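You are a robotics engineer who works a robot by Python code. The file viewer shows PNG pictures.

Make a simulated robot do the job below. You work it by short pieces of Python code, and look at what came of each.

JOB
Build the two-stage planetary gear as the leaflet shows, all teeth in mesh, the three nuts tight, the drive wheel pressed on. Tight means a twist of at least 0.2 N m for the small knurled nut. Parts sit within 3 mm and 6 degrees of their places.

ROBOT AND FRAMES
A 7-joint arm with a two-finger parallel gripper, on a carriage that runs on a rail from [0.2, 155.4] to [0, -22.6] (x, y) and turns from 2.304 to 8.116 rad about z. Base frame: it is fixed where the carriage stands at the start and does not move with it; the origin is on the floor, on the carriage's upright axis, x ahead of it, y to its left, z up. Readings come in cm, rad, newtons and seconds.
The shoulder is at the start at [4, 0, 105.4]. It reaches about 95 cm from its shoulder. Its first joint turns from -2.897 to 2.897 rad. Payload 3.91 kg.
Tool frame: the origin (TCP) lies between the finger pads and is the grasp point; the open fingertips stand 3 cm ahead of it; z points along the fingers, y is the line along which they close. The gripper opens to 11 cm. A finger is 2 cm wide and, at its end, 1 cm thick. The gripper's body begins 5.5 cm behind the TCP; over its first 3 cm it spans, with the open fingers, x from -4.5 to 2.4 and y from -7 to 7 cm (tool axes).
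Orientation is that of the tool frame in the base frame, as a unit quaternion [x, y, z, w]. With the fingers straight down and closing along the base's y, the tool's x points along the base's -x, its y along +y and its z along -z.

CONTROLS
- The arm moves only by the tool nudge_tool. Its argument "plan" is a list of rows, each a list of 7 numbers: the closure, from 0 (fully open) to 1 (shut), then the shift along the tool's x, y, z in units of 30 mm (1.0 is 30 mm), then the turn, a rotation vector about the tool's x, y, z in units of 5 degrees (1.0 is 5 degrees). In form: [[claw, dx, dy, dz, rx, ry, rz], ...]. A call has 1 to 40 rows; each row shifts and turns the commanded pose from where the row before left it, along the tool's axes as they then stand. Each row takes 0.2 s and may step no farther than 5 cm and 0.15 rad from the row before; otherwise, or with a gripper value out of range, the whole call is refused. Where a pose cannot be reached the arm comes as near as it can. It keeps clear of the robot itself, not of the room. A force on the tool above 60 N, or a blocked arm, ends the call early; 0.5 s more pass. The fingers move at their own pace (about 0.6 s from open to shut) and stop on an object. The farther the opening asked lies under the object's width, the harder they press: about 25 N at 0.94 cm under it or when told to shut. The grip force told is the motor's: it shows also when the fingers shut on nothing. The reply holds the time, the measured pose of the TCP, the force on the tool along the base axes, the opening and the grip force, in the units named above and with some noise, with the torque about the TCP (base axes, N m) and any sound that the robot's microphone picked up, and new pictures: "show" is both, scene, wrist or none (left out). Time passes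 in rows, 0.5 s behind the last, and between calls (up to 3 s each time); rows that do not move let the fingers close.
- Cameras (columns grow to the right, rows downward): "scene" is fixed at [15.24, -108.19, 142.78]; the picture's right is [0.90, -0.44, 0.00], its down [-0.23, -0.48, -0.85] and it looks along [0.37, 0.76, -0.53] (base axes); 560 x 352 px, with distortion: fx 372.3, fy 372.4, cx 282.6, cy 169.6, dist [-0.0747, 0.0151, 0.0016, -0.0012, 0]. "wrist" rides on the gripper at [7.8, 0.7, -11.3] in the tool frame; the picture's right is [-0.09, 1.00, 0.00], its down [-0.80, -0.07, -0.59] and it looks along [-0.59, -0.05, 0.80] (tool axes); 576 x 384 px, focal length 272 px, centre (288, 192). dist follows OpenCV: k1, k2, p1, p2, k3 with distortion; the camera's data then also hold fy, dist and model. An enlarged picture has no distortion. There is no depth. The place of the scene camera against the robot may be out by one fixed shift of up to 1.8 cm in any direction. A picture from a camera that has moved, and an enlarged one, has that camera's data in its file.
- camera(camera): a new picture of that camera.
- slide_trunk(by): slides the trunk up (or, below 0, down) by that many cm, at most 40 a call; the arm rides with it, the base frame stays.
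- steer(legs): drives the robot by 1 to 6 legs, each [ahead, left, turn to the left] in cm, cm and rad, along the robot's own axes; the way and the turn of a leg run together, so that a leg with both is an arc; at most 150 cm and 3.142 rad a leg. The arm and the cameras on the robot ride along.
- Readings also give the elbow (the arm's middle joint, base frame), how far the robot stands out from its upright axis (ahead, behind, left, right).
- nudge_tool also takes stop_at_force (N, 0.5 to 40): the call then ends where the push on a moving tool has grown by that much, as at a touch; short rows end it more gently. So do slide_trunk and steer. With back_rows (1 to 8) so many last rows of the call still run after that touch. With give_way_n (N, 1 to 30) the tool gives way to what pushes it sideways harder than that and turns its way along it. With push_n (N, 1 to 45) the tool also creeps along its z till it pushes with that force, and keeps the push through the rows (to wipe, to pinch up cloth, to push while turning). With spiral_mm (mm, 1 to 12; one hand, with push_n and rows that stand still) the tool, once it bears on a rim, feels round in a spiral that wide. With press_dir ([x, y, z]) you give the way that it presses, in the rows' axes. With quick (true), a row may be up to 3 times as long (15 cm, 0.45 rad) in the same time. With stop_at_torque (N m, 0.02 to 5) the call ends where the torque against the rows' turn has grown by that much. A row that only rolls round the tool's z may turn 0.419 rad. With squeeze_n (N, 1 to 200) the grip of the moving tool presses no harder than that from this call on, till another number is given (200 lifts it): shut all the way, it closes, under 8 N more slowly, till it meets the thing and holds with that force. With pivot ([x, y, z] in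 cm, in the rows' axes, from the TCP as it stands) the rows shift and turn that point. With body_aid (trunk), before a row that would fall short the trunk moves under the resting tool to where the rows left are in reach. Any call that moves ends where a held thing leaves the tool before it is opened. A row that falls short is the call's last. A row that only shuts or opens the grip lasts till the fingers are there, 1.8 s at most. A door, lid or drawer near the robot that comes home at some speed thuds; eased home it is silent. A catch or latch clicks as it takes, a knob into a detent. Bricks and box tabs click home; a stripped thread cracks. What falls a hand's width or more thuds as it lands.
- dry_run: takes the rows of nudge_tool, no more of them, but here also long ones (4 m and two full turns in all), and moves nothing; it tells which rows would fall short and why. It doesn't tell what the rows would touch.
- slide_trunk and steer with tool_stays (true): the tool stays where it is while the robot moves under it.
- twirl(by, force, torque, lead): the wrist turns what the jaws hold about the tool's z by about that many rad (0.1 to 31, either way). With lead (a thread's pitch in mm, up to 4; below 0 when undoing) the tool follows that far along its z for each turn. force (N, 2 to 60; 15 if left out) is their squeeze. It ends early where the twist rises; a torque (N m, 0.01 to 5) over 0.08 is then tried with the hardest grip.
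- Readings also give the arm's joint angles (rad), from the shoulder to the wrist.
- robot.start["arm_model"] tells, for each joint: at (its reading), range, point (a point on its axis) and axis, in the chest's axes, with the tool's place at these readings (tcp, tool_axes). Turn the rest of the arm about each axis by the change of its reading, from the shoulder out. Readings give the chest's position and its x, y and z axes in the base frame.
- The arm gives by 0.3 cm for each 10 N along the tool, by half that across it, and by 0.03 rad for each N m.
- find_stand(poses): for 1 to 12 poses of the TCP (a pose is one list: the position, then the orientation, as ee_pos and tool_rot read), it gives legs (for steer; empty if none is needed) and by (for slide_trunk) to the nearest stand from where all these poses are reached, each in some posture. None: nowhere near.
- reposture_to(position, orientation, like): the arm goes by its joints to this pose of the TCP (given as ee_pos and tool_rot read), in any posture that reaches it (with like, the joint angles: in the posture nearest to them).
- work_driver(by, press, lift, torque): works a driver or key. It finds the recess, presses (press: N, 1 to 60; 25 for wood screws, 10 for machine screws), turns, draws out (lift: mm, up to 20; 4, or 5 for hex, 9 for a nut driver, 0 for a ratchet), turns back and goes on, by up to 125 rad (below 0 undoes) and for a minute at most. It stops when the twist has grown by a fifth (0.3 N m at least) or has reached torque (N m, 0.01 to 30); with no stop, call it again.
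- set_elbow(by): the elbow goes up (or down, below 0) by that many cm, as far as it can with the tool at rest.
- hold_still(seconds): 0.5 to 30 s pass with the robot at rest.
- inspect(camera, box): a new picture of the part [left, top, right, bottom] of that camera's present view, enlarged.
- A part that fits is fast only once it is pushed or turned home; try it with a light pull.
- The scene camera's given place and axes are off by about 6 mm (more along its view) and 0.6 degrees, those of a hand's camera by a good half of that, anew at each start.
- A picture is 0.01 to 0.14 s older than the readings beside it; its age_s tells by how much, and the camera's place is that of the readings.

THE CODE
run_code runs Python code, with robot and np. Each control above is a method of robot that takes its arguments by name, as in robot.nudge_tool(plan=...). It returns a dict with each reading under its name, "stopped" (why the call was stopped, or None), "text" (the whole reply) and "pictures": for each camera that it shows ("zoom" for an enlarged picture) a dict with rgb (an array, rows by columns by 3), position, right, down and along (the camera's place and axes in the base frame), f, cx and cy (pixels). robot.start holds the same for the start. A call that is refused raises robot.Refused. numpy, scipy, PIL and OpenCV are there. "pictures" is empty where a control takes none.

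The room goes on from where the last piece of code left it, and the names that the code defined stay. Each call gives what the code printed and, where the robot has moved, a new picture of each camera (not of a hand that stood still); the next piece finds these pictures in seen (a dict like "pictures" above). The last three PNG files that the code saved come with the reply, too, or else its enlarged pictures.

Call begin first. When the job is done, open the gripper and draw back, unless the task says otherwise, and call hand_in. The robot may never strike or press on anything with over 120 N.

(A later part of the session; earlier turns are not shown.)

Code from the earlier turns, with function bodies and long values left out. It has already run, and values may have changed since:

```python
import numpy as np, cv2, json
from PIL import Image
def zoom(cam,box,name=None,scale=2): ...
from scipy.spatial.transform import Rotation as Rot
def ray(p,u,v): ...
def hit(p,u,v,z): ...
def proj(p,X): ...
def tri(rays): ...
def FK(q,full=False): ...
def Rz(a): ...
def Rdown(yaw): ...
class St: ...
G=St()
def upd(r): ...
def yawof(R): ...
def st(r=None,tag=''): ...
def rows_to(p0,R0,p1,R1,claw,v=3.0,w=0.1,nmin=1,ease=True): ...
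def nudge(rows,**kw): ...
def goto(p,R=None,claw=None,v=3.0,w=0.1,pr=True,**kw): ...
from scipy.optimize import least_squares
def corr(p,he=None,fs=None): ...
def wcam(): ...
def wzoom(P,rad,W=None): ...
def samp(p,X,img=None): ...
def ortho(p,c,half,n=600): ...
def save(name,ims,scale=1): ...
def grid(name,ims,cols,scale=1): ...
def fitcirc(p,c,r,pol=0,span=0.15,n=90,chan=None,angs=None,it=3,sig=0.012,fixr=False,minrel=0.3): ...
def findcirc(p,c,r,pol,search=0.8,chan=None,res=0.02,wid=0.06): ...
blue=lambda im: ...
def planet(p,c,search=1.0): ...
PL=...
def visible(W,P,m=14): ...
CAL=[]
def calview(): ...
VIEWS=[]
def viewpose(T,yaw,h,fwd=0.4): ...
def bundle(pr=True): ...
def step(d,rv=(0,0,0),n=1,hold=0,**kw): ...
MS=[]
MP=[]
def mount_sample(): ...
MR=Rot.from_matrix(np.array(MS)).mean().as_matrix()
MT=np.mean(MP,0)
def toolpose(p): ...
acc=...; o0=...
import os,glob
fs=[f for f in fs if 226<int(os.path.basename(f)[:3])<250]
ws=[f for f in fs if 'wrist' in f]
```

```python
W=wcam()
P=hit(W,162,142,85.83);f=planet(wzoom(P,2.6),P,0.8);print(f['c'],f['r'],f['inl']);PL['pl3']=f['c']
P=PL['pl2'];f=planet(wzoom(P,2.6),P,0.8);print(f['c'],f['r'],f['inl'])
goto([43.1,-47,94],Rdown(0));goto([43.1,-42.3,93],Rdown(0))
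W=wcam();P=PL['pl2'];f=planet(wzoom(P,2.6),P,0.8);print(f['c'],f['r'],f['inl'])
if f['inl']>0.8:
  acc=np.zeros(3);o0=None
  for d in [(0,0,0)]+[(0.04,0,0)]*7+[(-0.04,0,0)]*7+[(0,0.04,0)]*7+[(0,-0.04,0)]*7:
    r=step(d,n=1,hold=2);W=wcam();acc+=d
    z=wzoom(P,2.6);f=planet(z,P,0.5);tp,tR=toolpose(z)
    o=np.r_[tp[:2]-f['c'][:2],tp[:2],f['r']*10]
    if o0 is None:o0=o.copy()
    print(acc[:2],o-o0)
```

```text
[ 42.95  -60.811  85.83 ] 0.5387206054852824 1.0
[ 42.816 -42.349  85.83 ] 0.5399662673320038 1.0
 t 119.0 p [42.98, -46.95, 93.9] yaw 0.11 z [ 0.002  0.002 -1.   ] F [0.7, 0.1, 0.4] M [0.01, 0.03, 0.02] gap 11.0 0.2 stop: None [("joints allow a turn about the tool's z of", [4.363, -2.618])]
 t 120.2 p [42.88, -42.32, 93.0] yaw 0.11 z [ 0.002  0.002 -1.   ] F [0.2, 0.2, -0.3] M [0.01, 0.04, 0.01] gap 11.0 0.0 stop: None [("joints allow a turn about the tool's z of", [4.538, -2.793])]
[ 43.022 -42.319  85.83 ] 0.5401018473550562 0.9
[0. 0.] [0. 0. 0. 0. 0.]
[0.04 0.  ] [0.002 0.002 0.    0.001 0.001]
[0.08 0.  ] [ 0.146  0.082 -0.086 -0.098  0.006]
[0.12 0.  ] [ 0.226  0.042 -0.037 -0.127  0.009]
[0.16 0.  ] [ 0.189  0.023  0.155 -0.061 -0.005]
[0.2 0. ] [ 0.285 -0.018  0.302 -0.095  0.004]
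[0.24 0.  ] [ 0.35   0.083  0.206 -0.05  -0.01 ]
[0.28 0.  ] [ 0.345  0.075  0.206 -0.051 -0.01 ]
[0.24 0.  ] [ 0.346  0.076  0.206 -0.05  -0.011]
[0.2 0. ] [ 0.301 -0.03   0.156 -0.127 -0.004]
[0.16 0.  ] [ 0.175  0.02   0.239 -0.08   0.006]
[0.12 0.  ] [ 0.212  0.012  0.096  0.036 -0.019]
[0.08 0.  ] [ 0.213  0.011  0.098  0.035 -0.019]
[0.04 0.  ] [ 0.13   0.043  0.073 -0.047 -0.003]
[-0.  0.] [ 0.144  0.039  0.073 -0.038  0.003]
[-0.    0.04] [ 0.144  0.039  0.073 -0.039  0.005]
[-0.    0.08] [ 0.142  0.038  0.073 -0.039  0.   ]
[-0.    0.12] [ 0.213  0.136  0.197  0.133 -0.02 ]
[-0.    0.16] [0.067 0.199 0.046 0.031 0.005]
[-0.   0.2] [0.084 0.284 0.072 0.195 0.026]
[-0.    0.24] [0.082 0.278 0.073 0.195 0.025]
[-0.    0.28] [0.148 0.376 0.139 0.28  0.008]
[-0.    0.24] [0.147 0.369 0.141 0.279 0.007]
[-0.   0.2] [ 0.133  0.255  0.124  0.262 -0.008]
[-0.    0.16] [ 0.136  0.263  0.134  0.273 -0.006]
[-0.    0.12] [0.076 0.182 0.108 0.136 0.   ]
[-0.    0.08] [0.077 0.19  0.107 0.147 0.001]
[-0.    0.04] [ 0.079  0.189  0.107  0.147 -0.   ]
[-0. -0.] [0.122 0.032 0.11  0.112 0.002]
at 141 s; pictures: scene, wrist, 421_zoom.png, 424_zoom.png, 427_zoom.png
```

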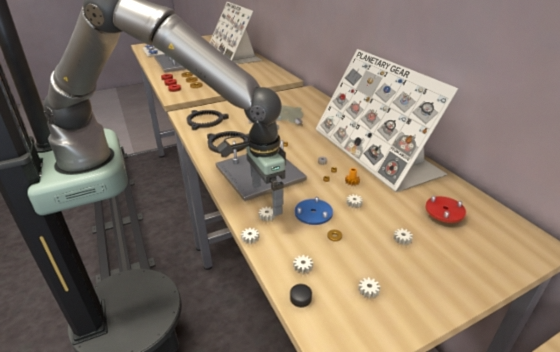

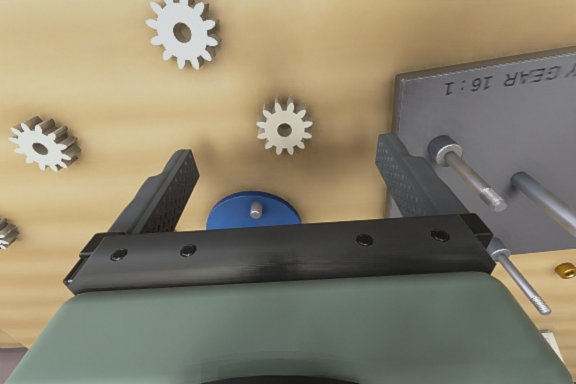

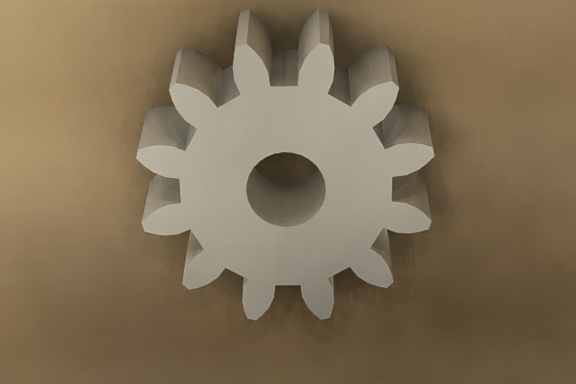

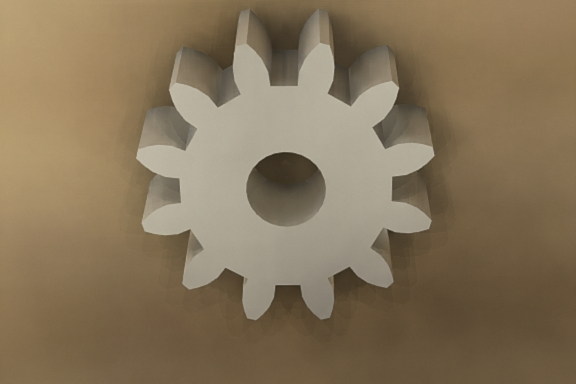

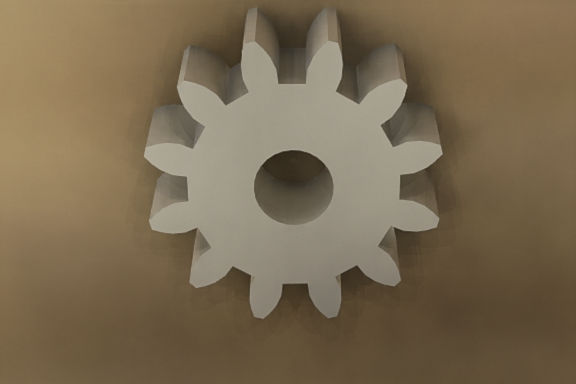

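```python
G.cp=G.p.copy();G.cR=G.R.copy()
def apply_rows(p,R,rows,pivot=None):
    p=p.copy();R=R.copy()
    for r in rows:
        p=p+R@np.array(r[1:4])*3;R=R@Rot.from_rotvec(np.radians(np.array(r[4:7])*5)).as_matrix()
    return p,R
def sync(a=1.0):
    G.cp=G.cp+a*(G.p-G.cp);G.cR=G.cR@Rot.from_rotvec(a*Rot.from_matrix(G.cR.T@G.R).as_rotvec()).as_matrix()
def nudge(rows,blend=0.0,**kw):
    r=None
    for i in range(0,len(rows),40):
        rr=[[float(x) for x in w] for w in rows[i:i+40]]
        r=upd(robot.nudge_tool(plan=rr,**kw))
        G.cp,G.cR=apply_rows(G.cp,G.cR,rr)
        if r['stopped'] or any(k in kw for k in ('push_n','give_way_n')): sync();break
        elif np.linalg.norm(G.p-G.cp)>0.6: print('off aim',G.p-G.cp);
        elif blend: sync(blend)
    return r
IGN=('stopped','text','t','ee_pos','tool_rot','ft_force','mean force','moment','finger_gap','gripper_force','joint angles','elbow','trunk travel left (down, up)','robot x, y, heading','stands out','chest position','chest axes','pictures',"joints allow a turn about the tool's z of")
def st(r=None,tag=''):
    r=r or G.last
    R=Rot.from_quat(r['tool_rot']).as_matrix()
    print(tag,'t',r['t'],'p',r['ee_pos'],'yaw %.2f'%yawof(R),'z',R[:,2],'F',r.get('mean force',r['ft_force']),'M',r['moment'],'gap',r['finger_gap'],r['gripper_force'],('STOP: '+r['stopped']) if r['stopped'] else '', [(k,r[k]) for k in r if k not in IGN] or '')
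def goto(p=None,R=None,claw=None,v=3.0,w=0.1,pr=True,blend=0.3,hold=1,**kw):
    if claw is not None: G.claw=claw
    R=G.cR if R is None else (Rdown(R) if np.isscalar(R) else R)
    p=G.cp.copy() if p is None else np.array([G.cp[i] if x is None else x for i,x in enumerate(p)],float)
    r=nudge(rows_to(G.cp,G.cR,p,R,G.claw,v,w)+[[G.claw,0,0,0,0,0,0]]*hold,blend=blend,**kw)
    if pr: st(r)
    return r
def rel(d,dyaw=0,v=1.0,w=0.05,pr=True,**kw):
    kw.setdefault('blend',0)
    return goto(G.cp+np.array(d,float),Rz(dyaw)@G.cR,v=v,w=w,pr=pr,**kw)
def gap2claw(g): return float(np.clip(1-g/11.0,0,1))
def grip(gap,n=1,pr=True,**kw):
    G.claw=gap2claw(gap);r=nudge([[G.claw,0,0,0,0,0,0]]*n,**kw)
    if pr: st(r)
    return r
def hold(t=0.5,pr=False):
    r=upd(robot.hold_still(seconds=t))
    if pr: st(r)
    return r
goto([43,-52,95],0);grip(0)
W=wcam();save('closed.png',wzoom(G.p+G.R@np.array([0,0,2]),3))
goto([43,-52,89.3],0)
r=rel([0,0,-2],v=0.1,stop_at_force=3)
print(r['text']);hold(1,True)
```

```text
t 142.1 p [42.86, -51.99, 95.28] yaw -0.23 z [-0.    -0.002 -1.   ] F [0.1, -1.4, 0.4] M [0.03, 0.03, 0.0] gap 11.0 0.1  
 t 143.1 p [42.85, -52.0, 95.27] yaw -0.23 z [-0.    -0.002 -1.   ] F [-0.05, -0.17, -0.07] M [0.0, 0.02, 0.02] gap 0.0 18.7  
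 t 144.3 p [43.05, -51.92, 89.18] yaw -0.23 z [-0.002 -0.002 -1.   ] F [-0.8, 0.2, -0.4] M [-0.01, 0.0, -0.03] gap 0.0 18.8  
 t 148.2 p [43.02, -52.03, 87.91] yaw -0.23 z [-0.    -0.002 -1.   ] F [-0.3, 0.5, -0.2] M [0.02, 0.01, 0.02] gap 0.0 19.1 STOP: stopped in row 17: the force on the tool changed by as much as was asked; the commanded pose now lies on the row's line, as far along as the tool got [('stopped in row 17', "the force on the tool changed by as much as was asked; the commanded pose now lies on the row's line, as far along as the tool got")]
t: 148.2
ee_pos: [43.02, -52.03, 87.91]
tool_rot: [0.002, 1.0, -0.001, 0.0]
ft_force: [-0.3, 0.5, -0.2]
moment: [0.02, 0.01, 0.02]
finger_gap: 0.0
gripper_force: 19.1
joint angles: [1.061, 0.946, 0.241, 1.215, -0.232, 1.005, -0.789]
elbow: [21.21, -28.29, 124.34]
joints allow a turn about the tool's z of: [4.363, -2.618]
trunk travel left (down, up): [-49.9, 9.1]
robot x, y, heading: [0.03, 0.13, 0.002]
stands out: [48.7, 20.9, 176.4, 57.8]
chest position: [-0.03, 0.02, 105.39]
chest axes: [[1.0, 0.0, 0.0], [0.0, 1.0, 0.0], [0.0, 0.0, 1.0]]
stopped in row 17: the force on the tool changed by as much as was asked; the commanded pose now lies on the row's line, as far along as the tool got
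 t 149.2 p [43.03, -52.02, 87.91] yaw -0.23 z [-0.002 -0.002 -1.   ] F [-0.05, -0.15, 0.23] M [-0.03, 0.01, -0.01] gap 0.0 19.0
at 149 s; pictures: scene, wrist, closed.png
```

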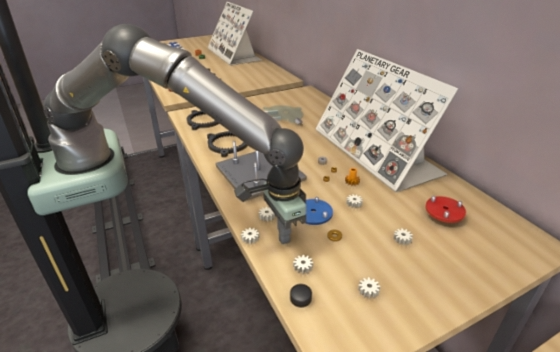

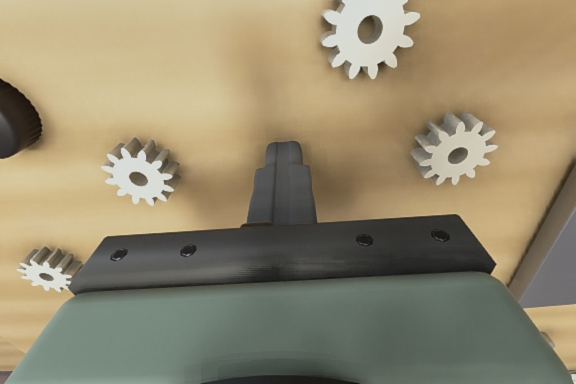

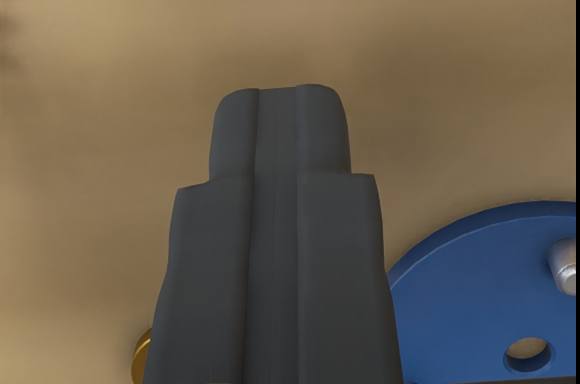

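```python
for i in range(5):
    rel([0,0,-0.06],pr=False);r=hold(0.7);print(G.cp[2],G.p[2],r['mean force'])
    if r['mean force'][2]>6:break
W=wcam()
goto([None,None,96],0)
```

```text
87.85 87.91 [-0.12, 0.2, 2.66]
87.78999999999999 87.91 [0.03, -0.12, 2.58]
87.72999999999999 87.91 [-0.44, -1.86, 4.27]
87.66999999999999 87.91 [-0.24, -0.1, 4.52]
87.60999999999999 87.91 [-0.2, 0.08, 6.6]
 t 156.6 p [42.92, -52.08, 96.16] yaw -0.23 z [-0.    -0.002 -1.   ] F [0.1, 0.0, -0.2] M [0.0, 0.03, -0.02] gap 0.0 18.1
at 157 s; pictures: scene, wrist
```

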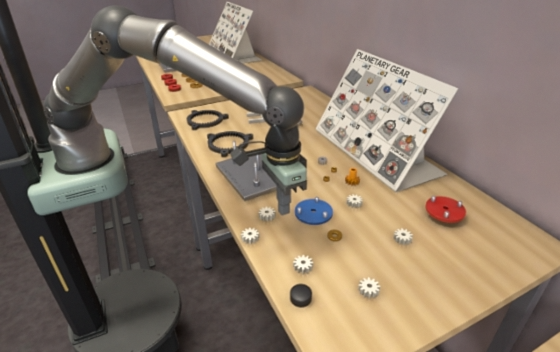

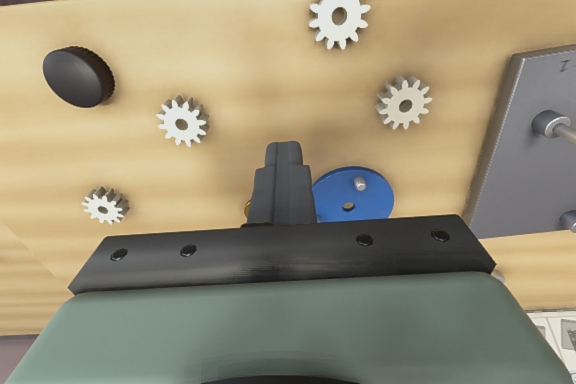

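```python
grip(11)
CAL=[(n+('old' if n=='pl3' else ''),z,uv,k) for n,z,uv,k in CAL]
for n in PL: PL[n][2]=86.0
def calview():
    hold(0.5);W=wcam();out={}
    for n,P in PL.items():
        if visible(W,P):
            z=wzoom(P,2.6);f=planet(z,P,0.9)
            if f and f['inl']>0.8 and abs(f['r']-0.53)<0.04:
                uv=proj(z,f['c'])[0];CAL.append((n,z,uv,len(VIEWS)));out[n]=np.round(f['c'][:2],2).tolist()+[float(round(f['r'],3))]
    VIEWS.append((W,G.last));print(out)
    raw=W['raw'];C=np.stack([raw['right'],raw['down'],raw['along']],1)
    MS.append(G.R.T@C);MP.append(G.R.T@(raw['position']-G.p))
def lean(yaw,a,axis=1):
    e=np.zeros(3);e[axis]=np.radians(a);return Rdown(yaw)@Rot.from_rotvec(e).as_matrix()
for yaw,h,fwd,a,ax in [(0,12,0.4,0,1),(0,30,0.3,0,1),(30,28,0.5,0,1),(30,12,0.5,0,1),(0,14,0.3,20,0),(0,14,0.3,-20,0),(0,14,0.7,-20,1),(0,14,0.0,22,1),(-45,12,0.4,0,1),(-45,30,0.4,0,1),(-90,30,0.4,0,1),(-90,12,0.5,0,1),(-90,15,0.2,20,1),(-135,12,0.4,0,1),(-135,29,0.4,0,1),(-180,29,0.4,0,1),(-180,12,0.4,0,1),(-180,15,0.2,20,1),(-135,20,0.4,0,1),(-70,20,0.4,0,1)]:
    p=viewpose([43,-52,86],yaw,h,fwd)
    goto(p,lean(yaw,a,ax),pr=False);calview()
st()
```

```text
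t 157.5 p [42.93, -52.08, 96.17] yaw 0.34 z [ 0.    -0.002 -1.   ] F [-0.08, 0.0, -0.09] M [0.0, -0.02, -0.02] gap 10.98 0.0  
{'pl1': [36.3, -47.87, 0.534], 'pl2': [42.8, -42.35, 0.537], 'pl3': [42.95, -60.71, 0.535]}
{'pl1': [36.53, -47.72, 0.534], 'pl2': [43.05, -42.2, 0.535], 'pl3': [43.2, -60.6, 0.535], 'pl4': [65.15, -47.31, 0.536]}
{'pl1': [36.36, -47.87, 0.533], 'pl2': [42.87, -42.35, 0.533], 'pl3': [43.0, -60.71, 0.533], 'pl6': [51.5, -71.71, 0.532]}
{'pl1': [36.26, -47.88, 0.534], 'pl2': [42.76, -42.36, 0.535], 'pl3': [42.89, -60.69, 0.534], 'pl6': [51.38, -71.69, 0.535]}
{'pl2': [42.67, -42.53, 0.535], 'pl3': [42.88, -60.85, 0.533]}
{'pl1': [36.43, -47.71, 0.535], 'pl2': [42.96, -42.2, 0.537], 'pl3': [43.04, -60.6, 0.537]}
{'pl1': [36.51, -47.71, 0.539], 'pl2': [43.06, -42.2, 0.537], 'pl3': [43.23, -60.66, 0.539]}
off aim [-1.76  0.12 -0.01]
{'pl2': [42.85, -42.43, 0.537], 'pl3': [43.0, -60.82, 0.534], 'pl6': [51.5, -71.88, 0.535]}
off aim [-1.565  0.115 -0.68 ]
{'pl1': [36.35, -47.71, 0.534], 'pl2': [42.84, -42.23, 0.535], 'pl3': [43.0, -60.63, 0.537]}
off aim [-2.734  0.194 -0.99 ]
{'pl1': [36.55, -47.8, 0.532], 'pl2': [43.03, -42.31, 0.533], 'pl3': [43.22, -60.7, 0.533]}
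off aim [-2.8   0.05 -0.76]
{'pl1': [36.51, -47.8, 0.532], 'pl2': [43.01, -42.31, 0.532], 'pl3': [43.14, -60.73, 0.531], 'pl4': [64.89, -47.46, 0.534]}
off aim [-1.6  -0.06 -0.72]
{'pl1': [36.56, -47.62, 0.533], 'pl2': [43.03, -42.16, 0.531], 'pl4': [64.83, -47.31, 0.534]}
off aim [-1.58  0.15 -0.64]
{'pl1': [36.34, -47.54, 0.533], 'pl2': [42.82, -42.07, 0.533], 'pl4': [64.73, -47.19, 0.536]}
off aim [-1.475 -0.025 -0.56 ]
{'pl1': [36.61, -47.67, 0.534], 'pl2': [43.12, -42.2, 0.533], 'pl3': [43.22, -60.55, 0.535], 'pl6': [51.69, -71.59, 0.535]}
off aim [-2.663 -0.003 -0.16 ]
{'pl1': [36.56, -47.92, 0.533], 'pl2': [43.08, -42.41, 0.532], 'pl3': [43.19, -60.82, 0.532], 'pl5': [67.18, -63.41, 0.534]}
off aim [-2.67  0.16 -0.21]
{'pl1': [36.44, -47.78, 0.533], 'pl2': [42.98, -42.28, 0.534], 'pl3': [43.13, -60.69, 0.533], 'pl6': [51.64, -71.71, 0.534]}
off aim [-1.42  0.06 -0.6 ]
{'pl1': [36.68, -47.89, 0.535], 'pl2': [43.22, -42.4, 0.535], 'pl3': [43.34, -60.79, 0.536]}
off aim [-1.78  0.03 -0.87]
{'pl1': [36.73, -47.85, 0.538], 'pl2': [43.28, -42.36, 0.536], 'pl3': [43.39, -60.81, 0.538]}
off aim [-2.058  0.222 -0.44 ]
{'pl1': [36.64, -47.76, 0.532], 'pl2': [43.15, -42.28, 0.532], 'pl3': [43.24, -60.65, 0.533], 'pl5': [67.18, -63.28, 0.534], 'pl6': [51.72, -71.72, 0.534]}
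off aim [-1.976  0.135 -0.73 ]
{'pl1': [36.49, -47.77, 0.534], 'pl2': [42.98, -42.27, 0.535], 'pl3': [43.14, -60.72, 0.535], 'pl4': [64.97, -47.43, 0.537]}
 t 210.4 p [39.42, -47.41, 105.28] yaw -70.16 z [ 0.065 -0.002 -0.998] F [-0.04, -0.09, 0.03] M [-0.02, 0.0, -0.04] gap 10.98 0.0
at 210 s; pictures: scene, wrist, 583_zoom.png, 584_zoom.png, 585_zoom.png
```

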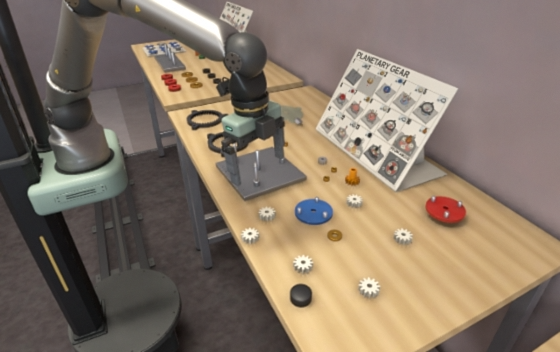

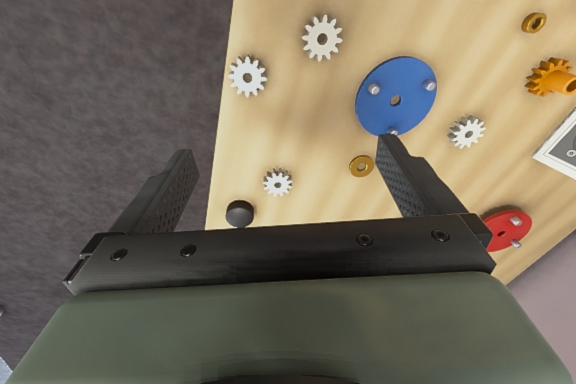

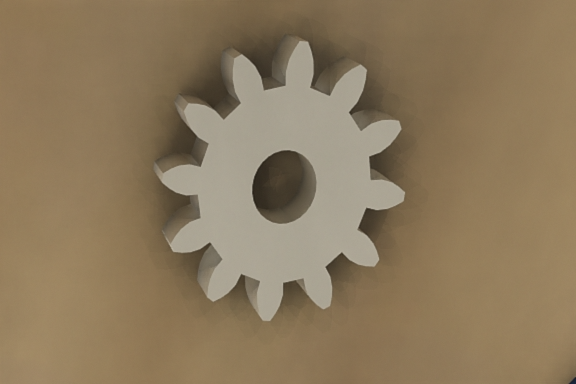

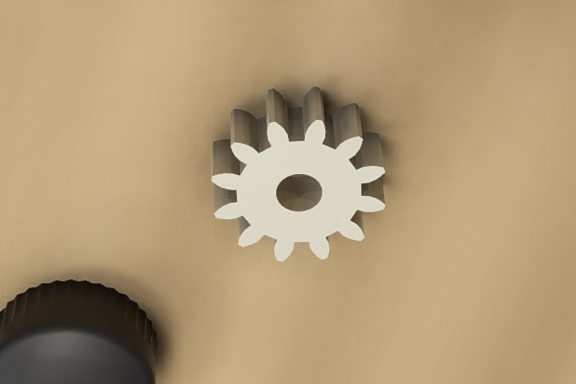

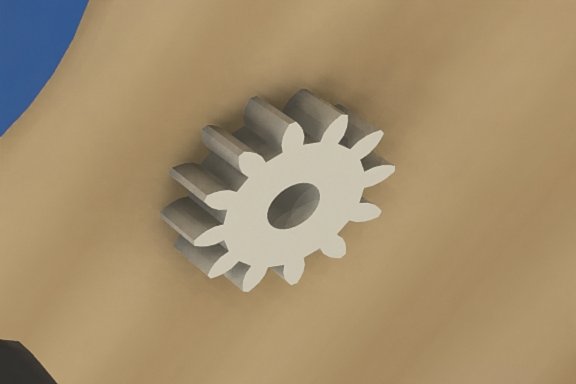

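```python
def nudge(rows,blend=0.0,**kw):
    r=None
    for i in range(0,len(rows),40):
        rr=[[float(x) for x in w] for w in rows[i:i+40]]
        r=upd(robot.nudge_tool(plan=rr,**kw))
        G.cp,G.cR=apply_rows(G.cp,G.cR,rr)
        ang=np.linalg.norm(Rot.from_matrix(G.cR.T@G.R).as_rotvec())
        if r['stopped'] or any(k in kw for k in ('push_n','give_way_n')): sync();break
        elif (np.linalg.norm(G.p-G.cp)>0.6 or ang>0.025) and np.linalg.norm(r['ft_force'])<5:
            print('OFF AIM',G.p-G.cp,ang,[(k,r[k]) for k in r if k not in IGN]);sync()
        elif blend: sync(blend)
    return r
sync();goto([43,-47,104],-70)
MR=Rot.from_matrix(np.array(MS)).mean().as_matrix();MT=np.mean(MP,0);print(MR,MT,np.std(MP,0))
def bundle2():
    names=sorted({c[0] for c in CAL});ks=sorted({c[3] for c in CAL})
    nn=len(names)
    def res(v):
        he=v[:6];zt=v[6];out=[]
        for n,z,uv,k in CAL:
            q=corr(z,he,1);P=np.r_[v[7+2*names.index(n):][:2],zt]
            nu=v[7+2*nn+6*ks.index(k):][:6]
            P=P+nu[:3]+np.cross(nu[3:],P-q['position'])
            out+=list((proj(q,P)[0]-uv)/q['f']/0.0003)
        nu=v[7+2*nn:].reshape(-1,6)
        return np.r_[out,(nu[:,:3]/0.06).ravel(),(nu[:,3:]/0.0012).ravel(),v[:3]/0.4,v[3:6]/0.008]
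    v0=np.concatenate([np.zeros(6),[86]]+[(PL[n][:2] if n in PL else [43.3,-52.3]) for n in names]+[np.zeros(6*len(ks))])
    o=least_squares(res,v0,x_scale='jac',loss='soft_l1');v=o.x
    sd=np.sqrt(np.diag(np.linalg.inv(o.jac.T@o.jac)))
    print('he',v[:3],np.degrees(v[3:6]),'z',v[6],'sd',sd[:3],np.degrees(sd[3:6]),sd[6],'rms',np.sqrt((res(v)[:2*len(CAL)]**2).mean()))
    print({n:v[7+2*i:9+2*i] for i,n in enumerate(names)})
    nu=v[7+2*nn:].reshape(-1,6);print(nu.std(0))
    return v,names
v,names=bundle2()
```

```text
t 211.5 p [42.83, -47.05, 103.76] yaw -70.05 z [-0.001 -0.002 -1.   ] F [0.9, 0.4, 0.0] M [0.0, 0.02, 0.0] gap 10.98 0.0  
[[-0.088 -0.801 -0.592]
 [ 0.996 -0.071 -0.052]
 [ 0.    -0.595  0.804]] [  7.846   0.724 -11.294] [0.079 0.099 0.087]
he [ 0.074  0.059 -0.476] [ 0.135  0.33  -0.136] z 86.3310693869473 sd [0.032 0.06  0.096] [0.036 0.076 0.109] 0.0975661461894839 rms 0.18157807281656035
{'pl1': array([ 36.527, -47.79 ]), 'pl2': array([ 43.072, -42.354]), 'pl3': array([ 43.044, -60.714]), 'pl3old': array([ 43.323, -52.265]), 'pl4': array([ 64.928, -47.685]), 'pl5': array([ 66.996, -63.584]), 'pl6': array([ 51.429, -71.808])}
[0.049 0.042 0.05  0.001 0.    0.001]
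at 211 s; pictures: scene, wrist
```

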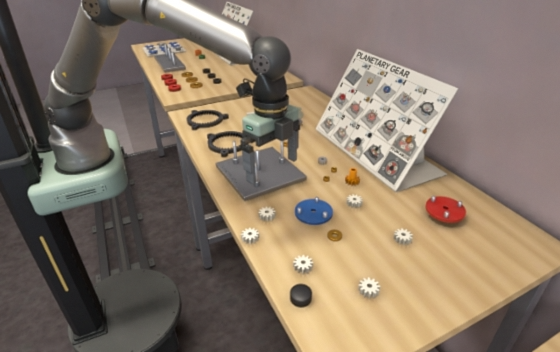

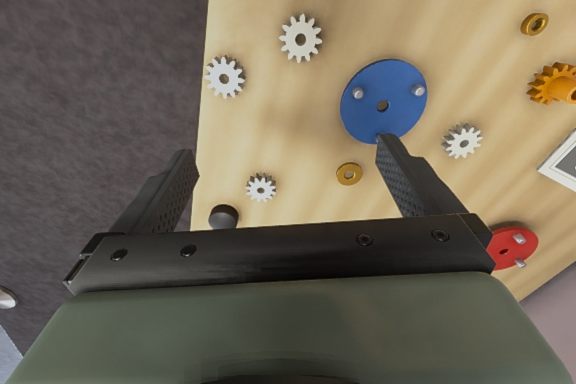

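```python
G.he=v[:6].copy();ZP=v[6]
for i,n in enumerate(names):
    if n in PL: PL[n]=np.r_[v[7+2*i:9+2*i],ZP]
c=[c for c in CAL if c[0]=='pl2' and c[3]==9][0];z=corr(c[1])
f=planet(z,PL['pl2'],0.5);print(f['c'],f['r'])
def polar(p,c,r0,r1,nr=200,nt=720,chan=None):
    th=np.arange(nt)*2*np.pi/nt;rr=np.linspace(r0,r1,nr)
    X=np.stack([c[0]+np.outer(rr,np.cos(th)),c[1]+np.outer(rr,np.sin(th)),np.full((nr,nt),c[2])],-1)
    return np.nan_to_num(samp(p,X))
def draw(p,curves,col=(255,0,0),sc=1,im=None,dots=False):
    if im is None: im=cv2.resize(p['rgb'],None,fx=sc,fy=sc,interpolation=cv2.INTER_CUBIC) if sc!=1 else p['rgb'].copy()
    for C in curves:
        uv=proj(p,C)*sc-0.5
        if dots:
            for q in uv: cv2.circle(im,tuple(int(x) for x in q*16),20,col,-1,cv2.LINE_AA,4)
        else: cv2.polylines(im,[(uv*16).astype(np.int32)],False,col,1,cv2.LINE_AA,4)
    return im
def circ(c,r,n=73):
    th=np.linspace(0,2*np.pi,n);return np.stack([c[0]+r*np.cos(th),c[1]+r*np.sin(th),np.full(n,c[2])],1)
po=polar(z,f['c'],1.2,2.3,221,1440).astype(np.uint8)[::-1]
save('a.png',po)
cc=f['c']
im=draw(z,[circ(cc,2.1),circ(cc,1.425),circ(cc,1.8)],sc=2)
im=draw(z,[circ(cc-[0,0,1.2],2.1),circ(cc-[0,0,1.2],0.53)],(0,255,0),2,im)
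im=draw(z,[circ(cc-[0,0,1.4],2.1),circ(cc-[0,0,1.4],0.53)],(0,0,255),2,im)
save('b.png',im)
```

```text
[ 43.046 -42.341  86.331] 0.53581143748398
at 211 s; pictures: a.png, b.png
```

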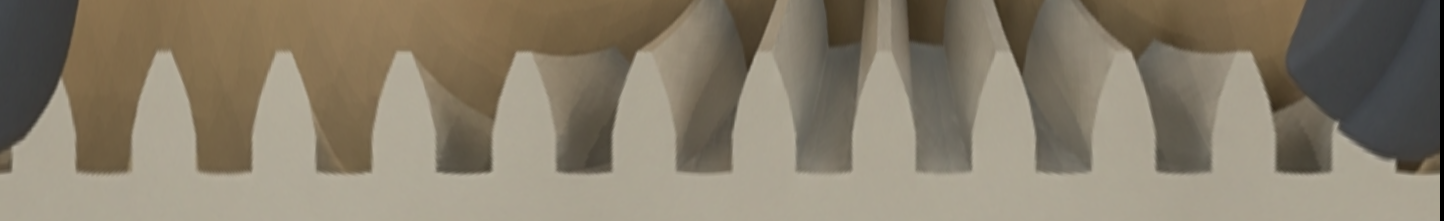

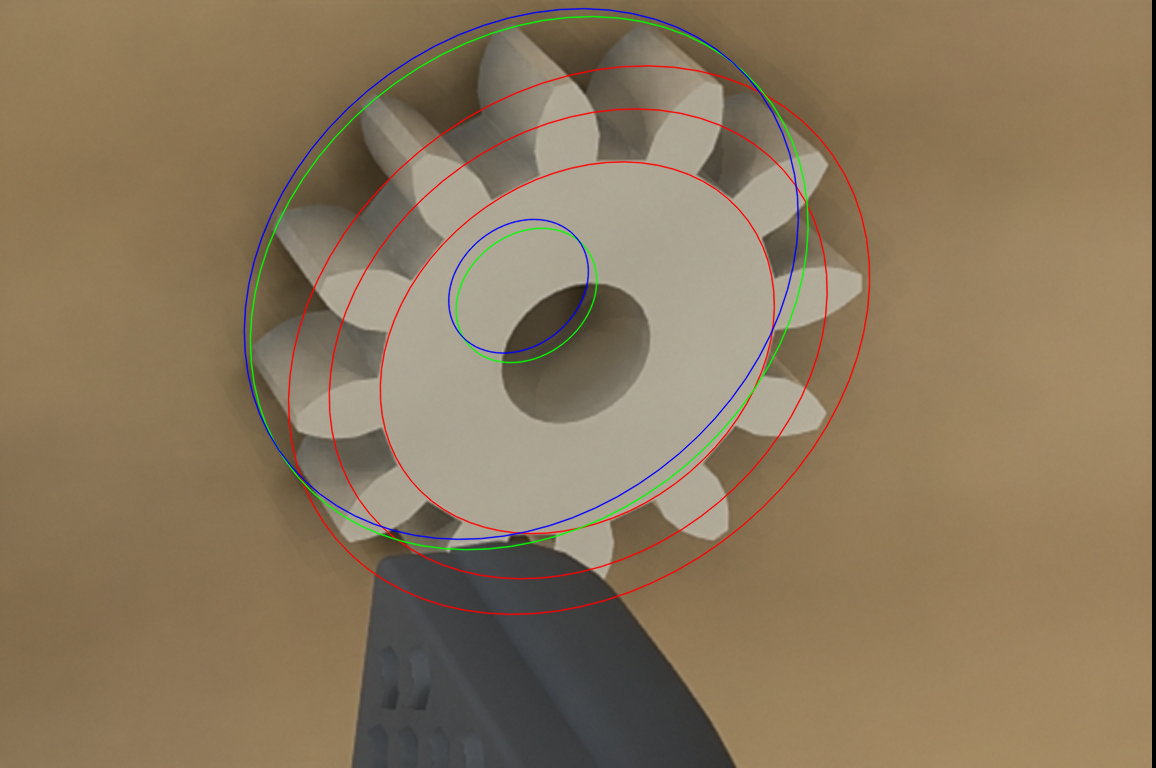

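```python
zc=MR[2]   # tool z in camera axes
G.he[:3]+=zc*(ZP-86.2); ZT=85.0; ZP=86.2; TIP=2.91
for n in PL: PL[n][2]=ZP
goto([45,-35,108],-30,pr=False)
goto(viewpose([49,-23.8,86],0,18,0.42),0);hold();W=wcam();SV={}
SV['plate0']=(W,wzoom([49,-23.8,88],11))
goto(viewpose([47,-4,86],0,18,0.42),0);hold();W=wcam()
SV['ring1']=(W,wzoom([47.2,-4,86],9))
goto(viewpose([46,17,86],0,18,0.42),0);hold();W=wcam()
SV['ring2']=(W,wzoom([45.8,17.3,86],9))
goto(viewpose([69,6,86],0,20,0.5),0);hold();W=wcam()
SV['cover']=(W,wzoom([70,6,86],12))
grid('a.png',[SV[k][1] for k in ['plate0','ring1','ring2','cover']],2,1.2)
```

```text
t 215.8 p [44.45, -23.75, 104.02] yaw 0.23 z [-0.002  0.002 -1.   ] F [-0.4, -0.3, 0.4] M [-0.01, 0.01, -0.02] gap 10.98 0.1  
 t 218.5 p [42.48, -4.07, 104.07] yaw 0.11 z [ 0.  0. -1.] F [-0.1, 0.2, -0.2] M [-0.05, -0.03, -0.02] gap 10.98 0.1  
 t 221.5 p [41.4, 17.19, 103.97] yaw 0.11 z [-0.002  0.002 -1.   ] F [-0.1, 1.0, -0.5] M [0.0, -0.02, 0.01] gap 10.98 0.1  
 t 224.4 p [61.18, 6.0, 106.03] yaw 0.11 z [-0.002  0.002 -1.   ] F [0.9, 0.1, 0.1] M [0.01, 0.01, -0.01] gap 10.98 0.0
at 225 s; pictures: scene, wrist, a.png
```

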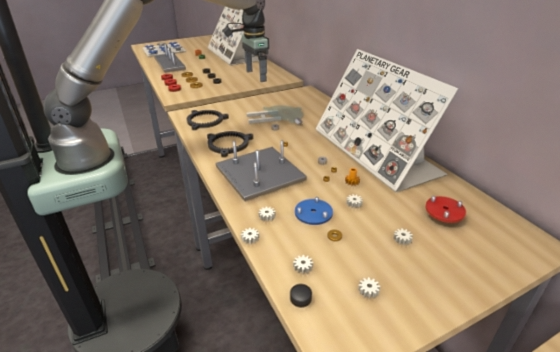

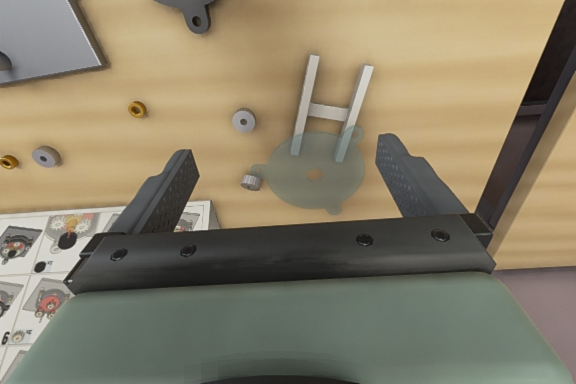

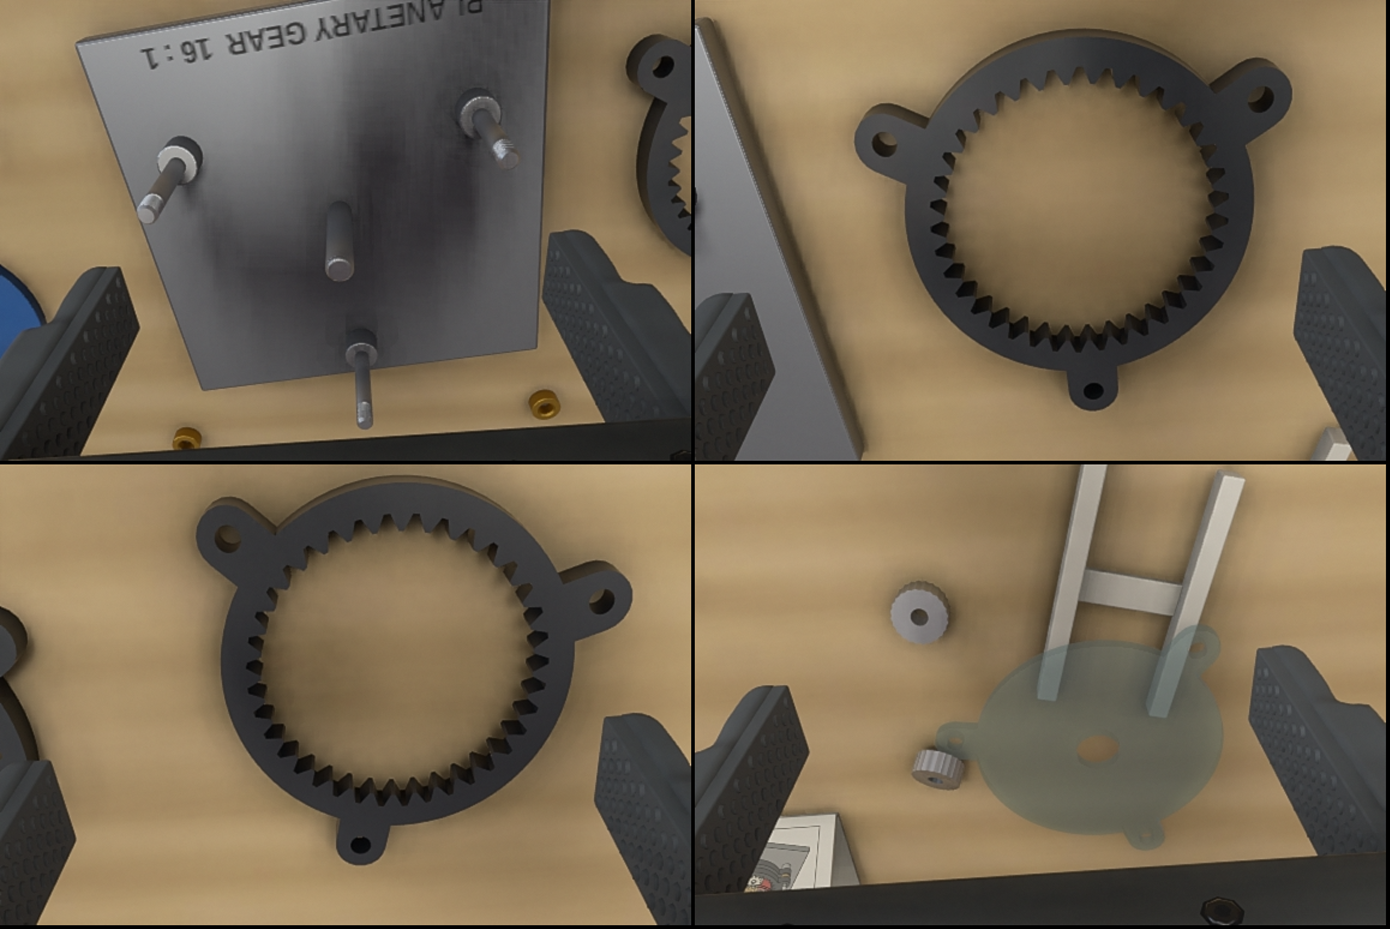

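```python
for nm,(u,v) in dict(cc=(313,174),ear1=(258,170),ear2=(357,131),ear3=(336,209),nutT=(251,184),nut2=(243,122),sp=(137,110),nut3=(46,157),H1=(313,56),H2=(368,67),H3=(295,154),H4=(340,161)).items(): print(nm,hit(W,u,v,86))
goto([67,7,98],0);hold();W=wcam()
SV['cover2']=(W,wzoom([77,9,86],9),wzoom([78.5,2,86],3))
goto([71,12,98],-60);hold();W=wcam()
SV['cover3']=(W,wzoom([77,9,86],9),wzoom([78.5,2,86],3))
grid('a.png',[SV['cover2'][1],SV['cover2'][2],SV['cover3'][1],SV['cover3'][2]],2,1.2)
```

```text
cc [73.435  8.631 86.   ]
ear1 [72.171  1.19  86.   ]
ear2 [67.581 14.235 86.   ]
ear3 [79.983 11.931 86.   ]
nutT [74.379 -0.129 86.   ]
nut2 [65.273  0.37  86.   ]
sp [ 62.79  -11.811  86.   ]
nut3 [ 67.889 -26.247  86.   ]
H1 [58.697  9.023 86.   ]
H2 [60.259 14.914 86.   ]
H3 [70.145  6.367 86.   ]
H4 [71.685 12.269 86.   ]
 t 226.5 p [67.08, 6.91, 98.17] yaw 0.11 z [-0.002  0.002 -1.   ] F [0.2, 0.5, 0.2] M [-0.04, 0.0, 0.02] gap 10.98 0.0  
 t 229.9 p [71.06, 12.0, 97.95] yaw -60.00 z [ 0.001 -0.003 -1.   ] F [-0.3, 0.3, -0.1] M [-0.04, -0.02, -0.01] gap 10.98 0.1
at 230 s; pictures: scene, wrist, a.png
```

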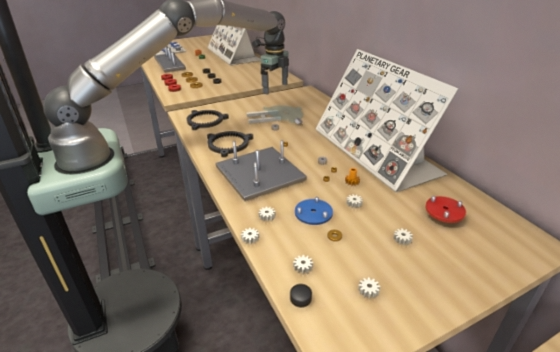

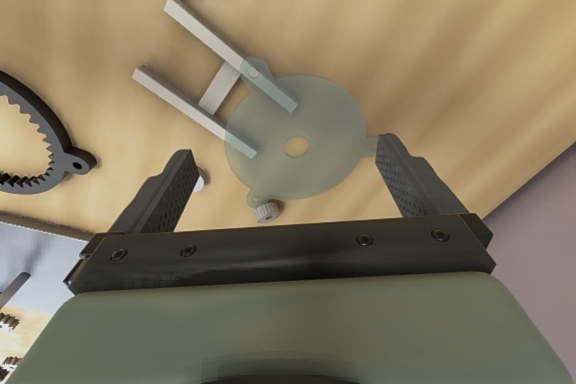

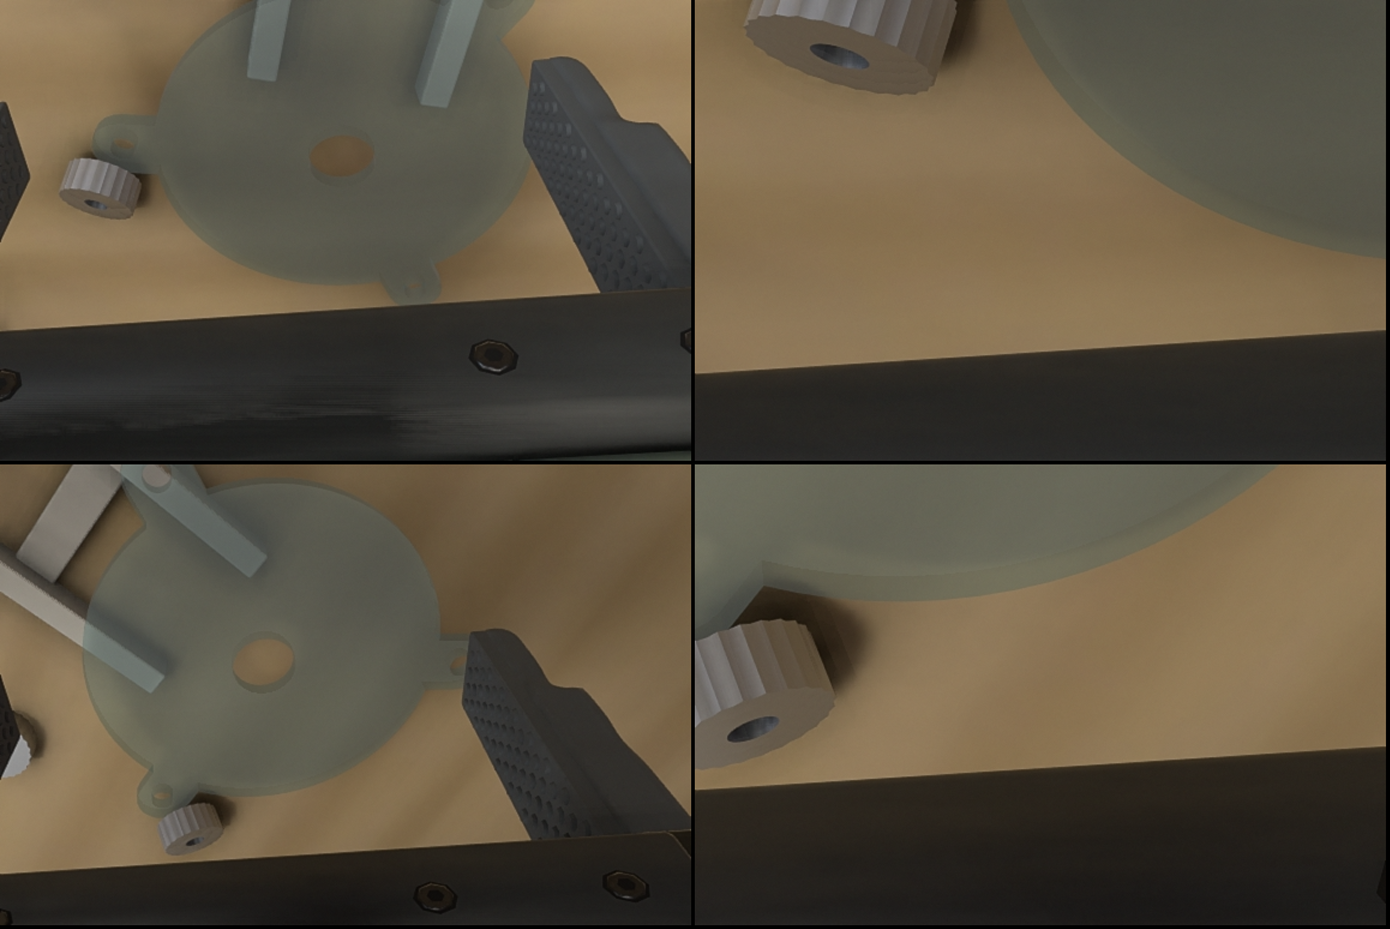

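```python
goto([55,5,108],0)
r=upd(robot.steer(legs=[[0,-22.6,0]]));print(r['text']);sync()
for P in [(83.4,-61.2,88),(72,-40,88),(67,-63.6,88),(64,-45,88)]:
    print(P,robot.dry_run(plan=rows_to(G.cp,G.cR,np.array(P),Rdown(0),0,v=15,w=0.5))['text'])
```

```text
t 233.5 p [54.92, 4.91, 108.06] yaw -0.00 z [ 0.002  0.002 -1.   ] F [-0.3, 0.9, -0.1] M [0.0, -0.02, 0.02] gap 10.98 0.0  
t: 235.3
ee_pos: [55.1, -17.94, 108.05]
tool_rot: [0.001, 1.0, 0.0, 0.0]
ft_force: [-0.8, 0.2, -0.3]
moment: [-0.01, -0.01, 0.02]
finger_gap: 10.98
gripper_force: 0.1
joint angles: [0.396, 0.422, 0.653, 1.632, -0.271, 1.18, 0.314]
elbow: [21.87, -27.86, 139.26]
trunk travel left (down, up): [-50.0, 9.0]
robot x, y, heading: [0.18, -23.34, -0.002]
stands out: [60.0, 20.9, 199.2, 20.9]
chest position: [0.02, -22.62, 105.59]
chest axes: [[1.0, -0.0016, 0.0], [0.0016, 1.0, 0.0001], [0.0, -0.0001, 1.0]]
(83.4, -61.2, 88) would fall short: row 4, 5, 6 (row 4: the arm is stretched; short by 4.4 cm and 0.0 rad; no clear posture reaches the last pose from here; with body_aid the robot looks for a place from which the rows are in reach)
(72, -40, 88) every row is in reach
(67, -63.6, 88) would fall short: row 6 (row 6: the arm is stretched; short by 1.1 cm and 0.0 rad; no clear posture reaches the last pose from here; it does with the tool turned by [0.0, -0.524, 0.0] rad about the base axes; with body_aid the robot looks for a place from which the rows are in reach)
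(64, -45, 88) every row is in reach
at 235 s; pictures: scene, wrist
```

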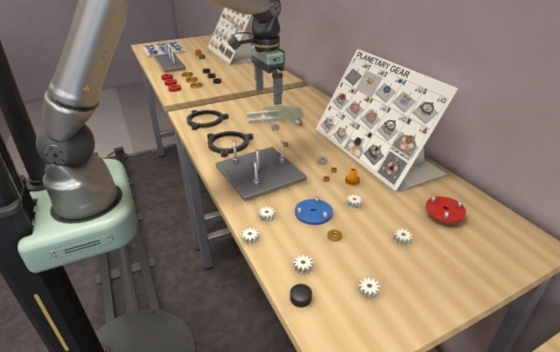

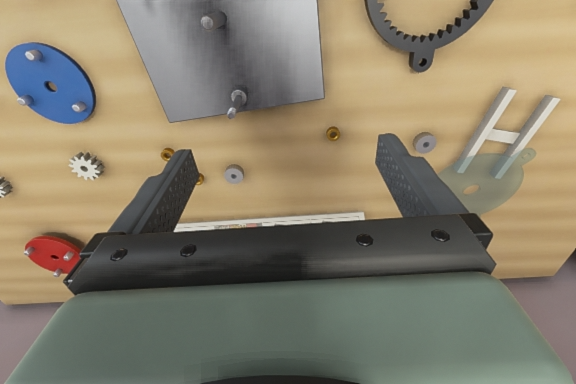

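```python
goto([58,-42,106],0);hold();W=wcam()
SV['small']=(W,wzoom([69,-36,86],9))
save('b.png',SV['small'][1],2)
goto([64,-56,106],lean(-20,12));hold();W=wcam()
SV['red0']=(W,wzoom([83,-61,87],6))
goto([66,-62,100],lean(0,25));hold();W=wcam()
SV['red1']=(W,wzoom([83,-61,87],6))
grid('a.png',[SV['red0'][1],SV['red1'][1]],2,1.2)
```

```text
t 238.6 p [57.91, -41.94, 106.1] yaw -0.11 z [ 0.  0. -1.] F [-0.5, -0.8, 0.2] M [0.01, 0.03, 0.01] gap 10.98 0.1  
OFF AIM [-0.48  1.06 -0.19] 0.03113949212559211 [('out of reach, approached as far as the arm can', 'row 8 (row 8: the arm is stretched; short by 0.9 cm and 0.017 rad)')]
 t 241.1 p [63.52, -54.94, 105.81] yaw -18.37 z [-0.183  0.066 -0.981] F [-0.2, -0.5, -1.2] M [-0.02, 0.0, -0.03] gap 10.98 0.0  [('out of reach, approached as far as the arm can', 'row 8 (row 8: the arm is stretched; short by 0.9 cm and 0.017 rad)')]
OFF AIM [-2.49  7.12  5.68] 0.3986824294738486 [('out of reach, approached as far as the arm can', 'row 1 (row 1: the arm is stretched; short by 0.6 cm and 0.017 rad)')]
 t 241.9 p [63.51, -54.88, 105.68] yaw -18.25 z [-0.185  0.066 -0.981] F [-0.3, -0.8, -0.1] M [0.01, 0.02, -0.01] gap 10.98 0.1  [('out of reach, approached as far as the arm can', 'row 1 (row 1: the arm is stretched; short by 0.6 cm and 0.017 rad)')]
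at 242 s; pictures: scene, wrist, b.png, a.png
```

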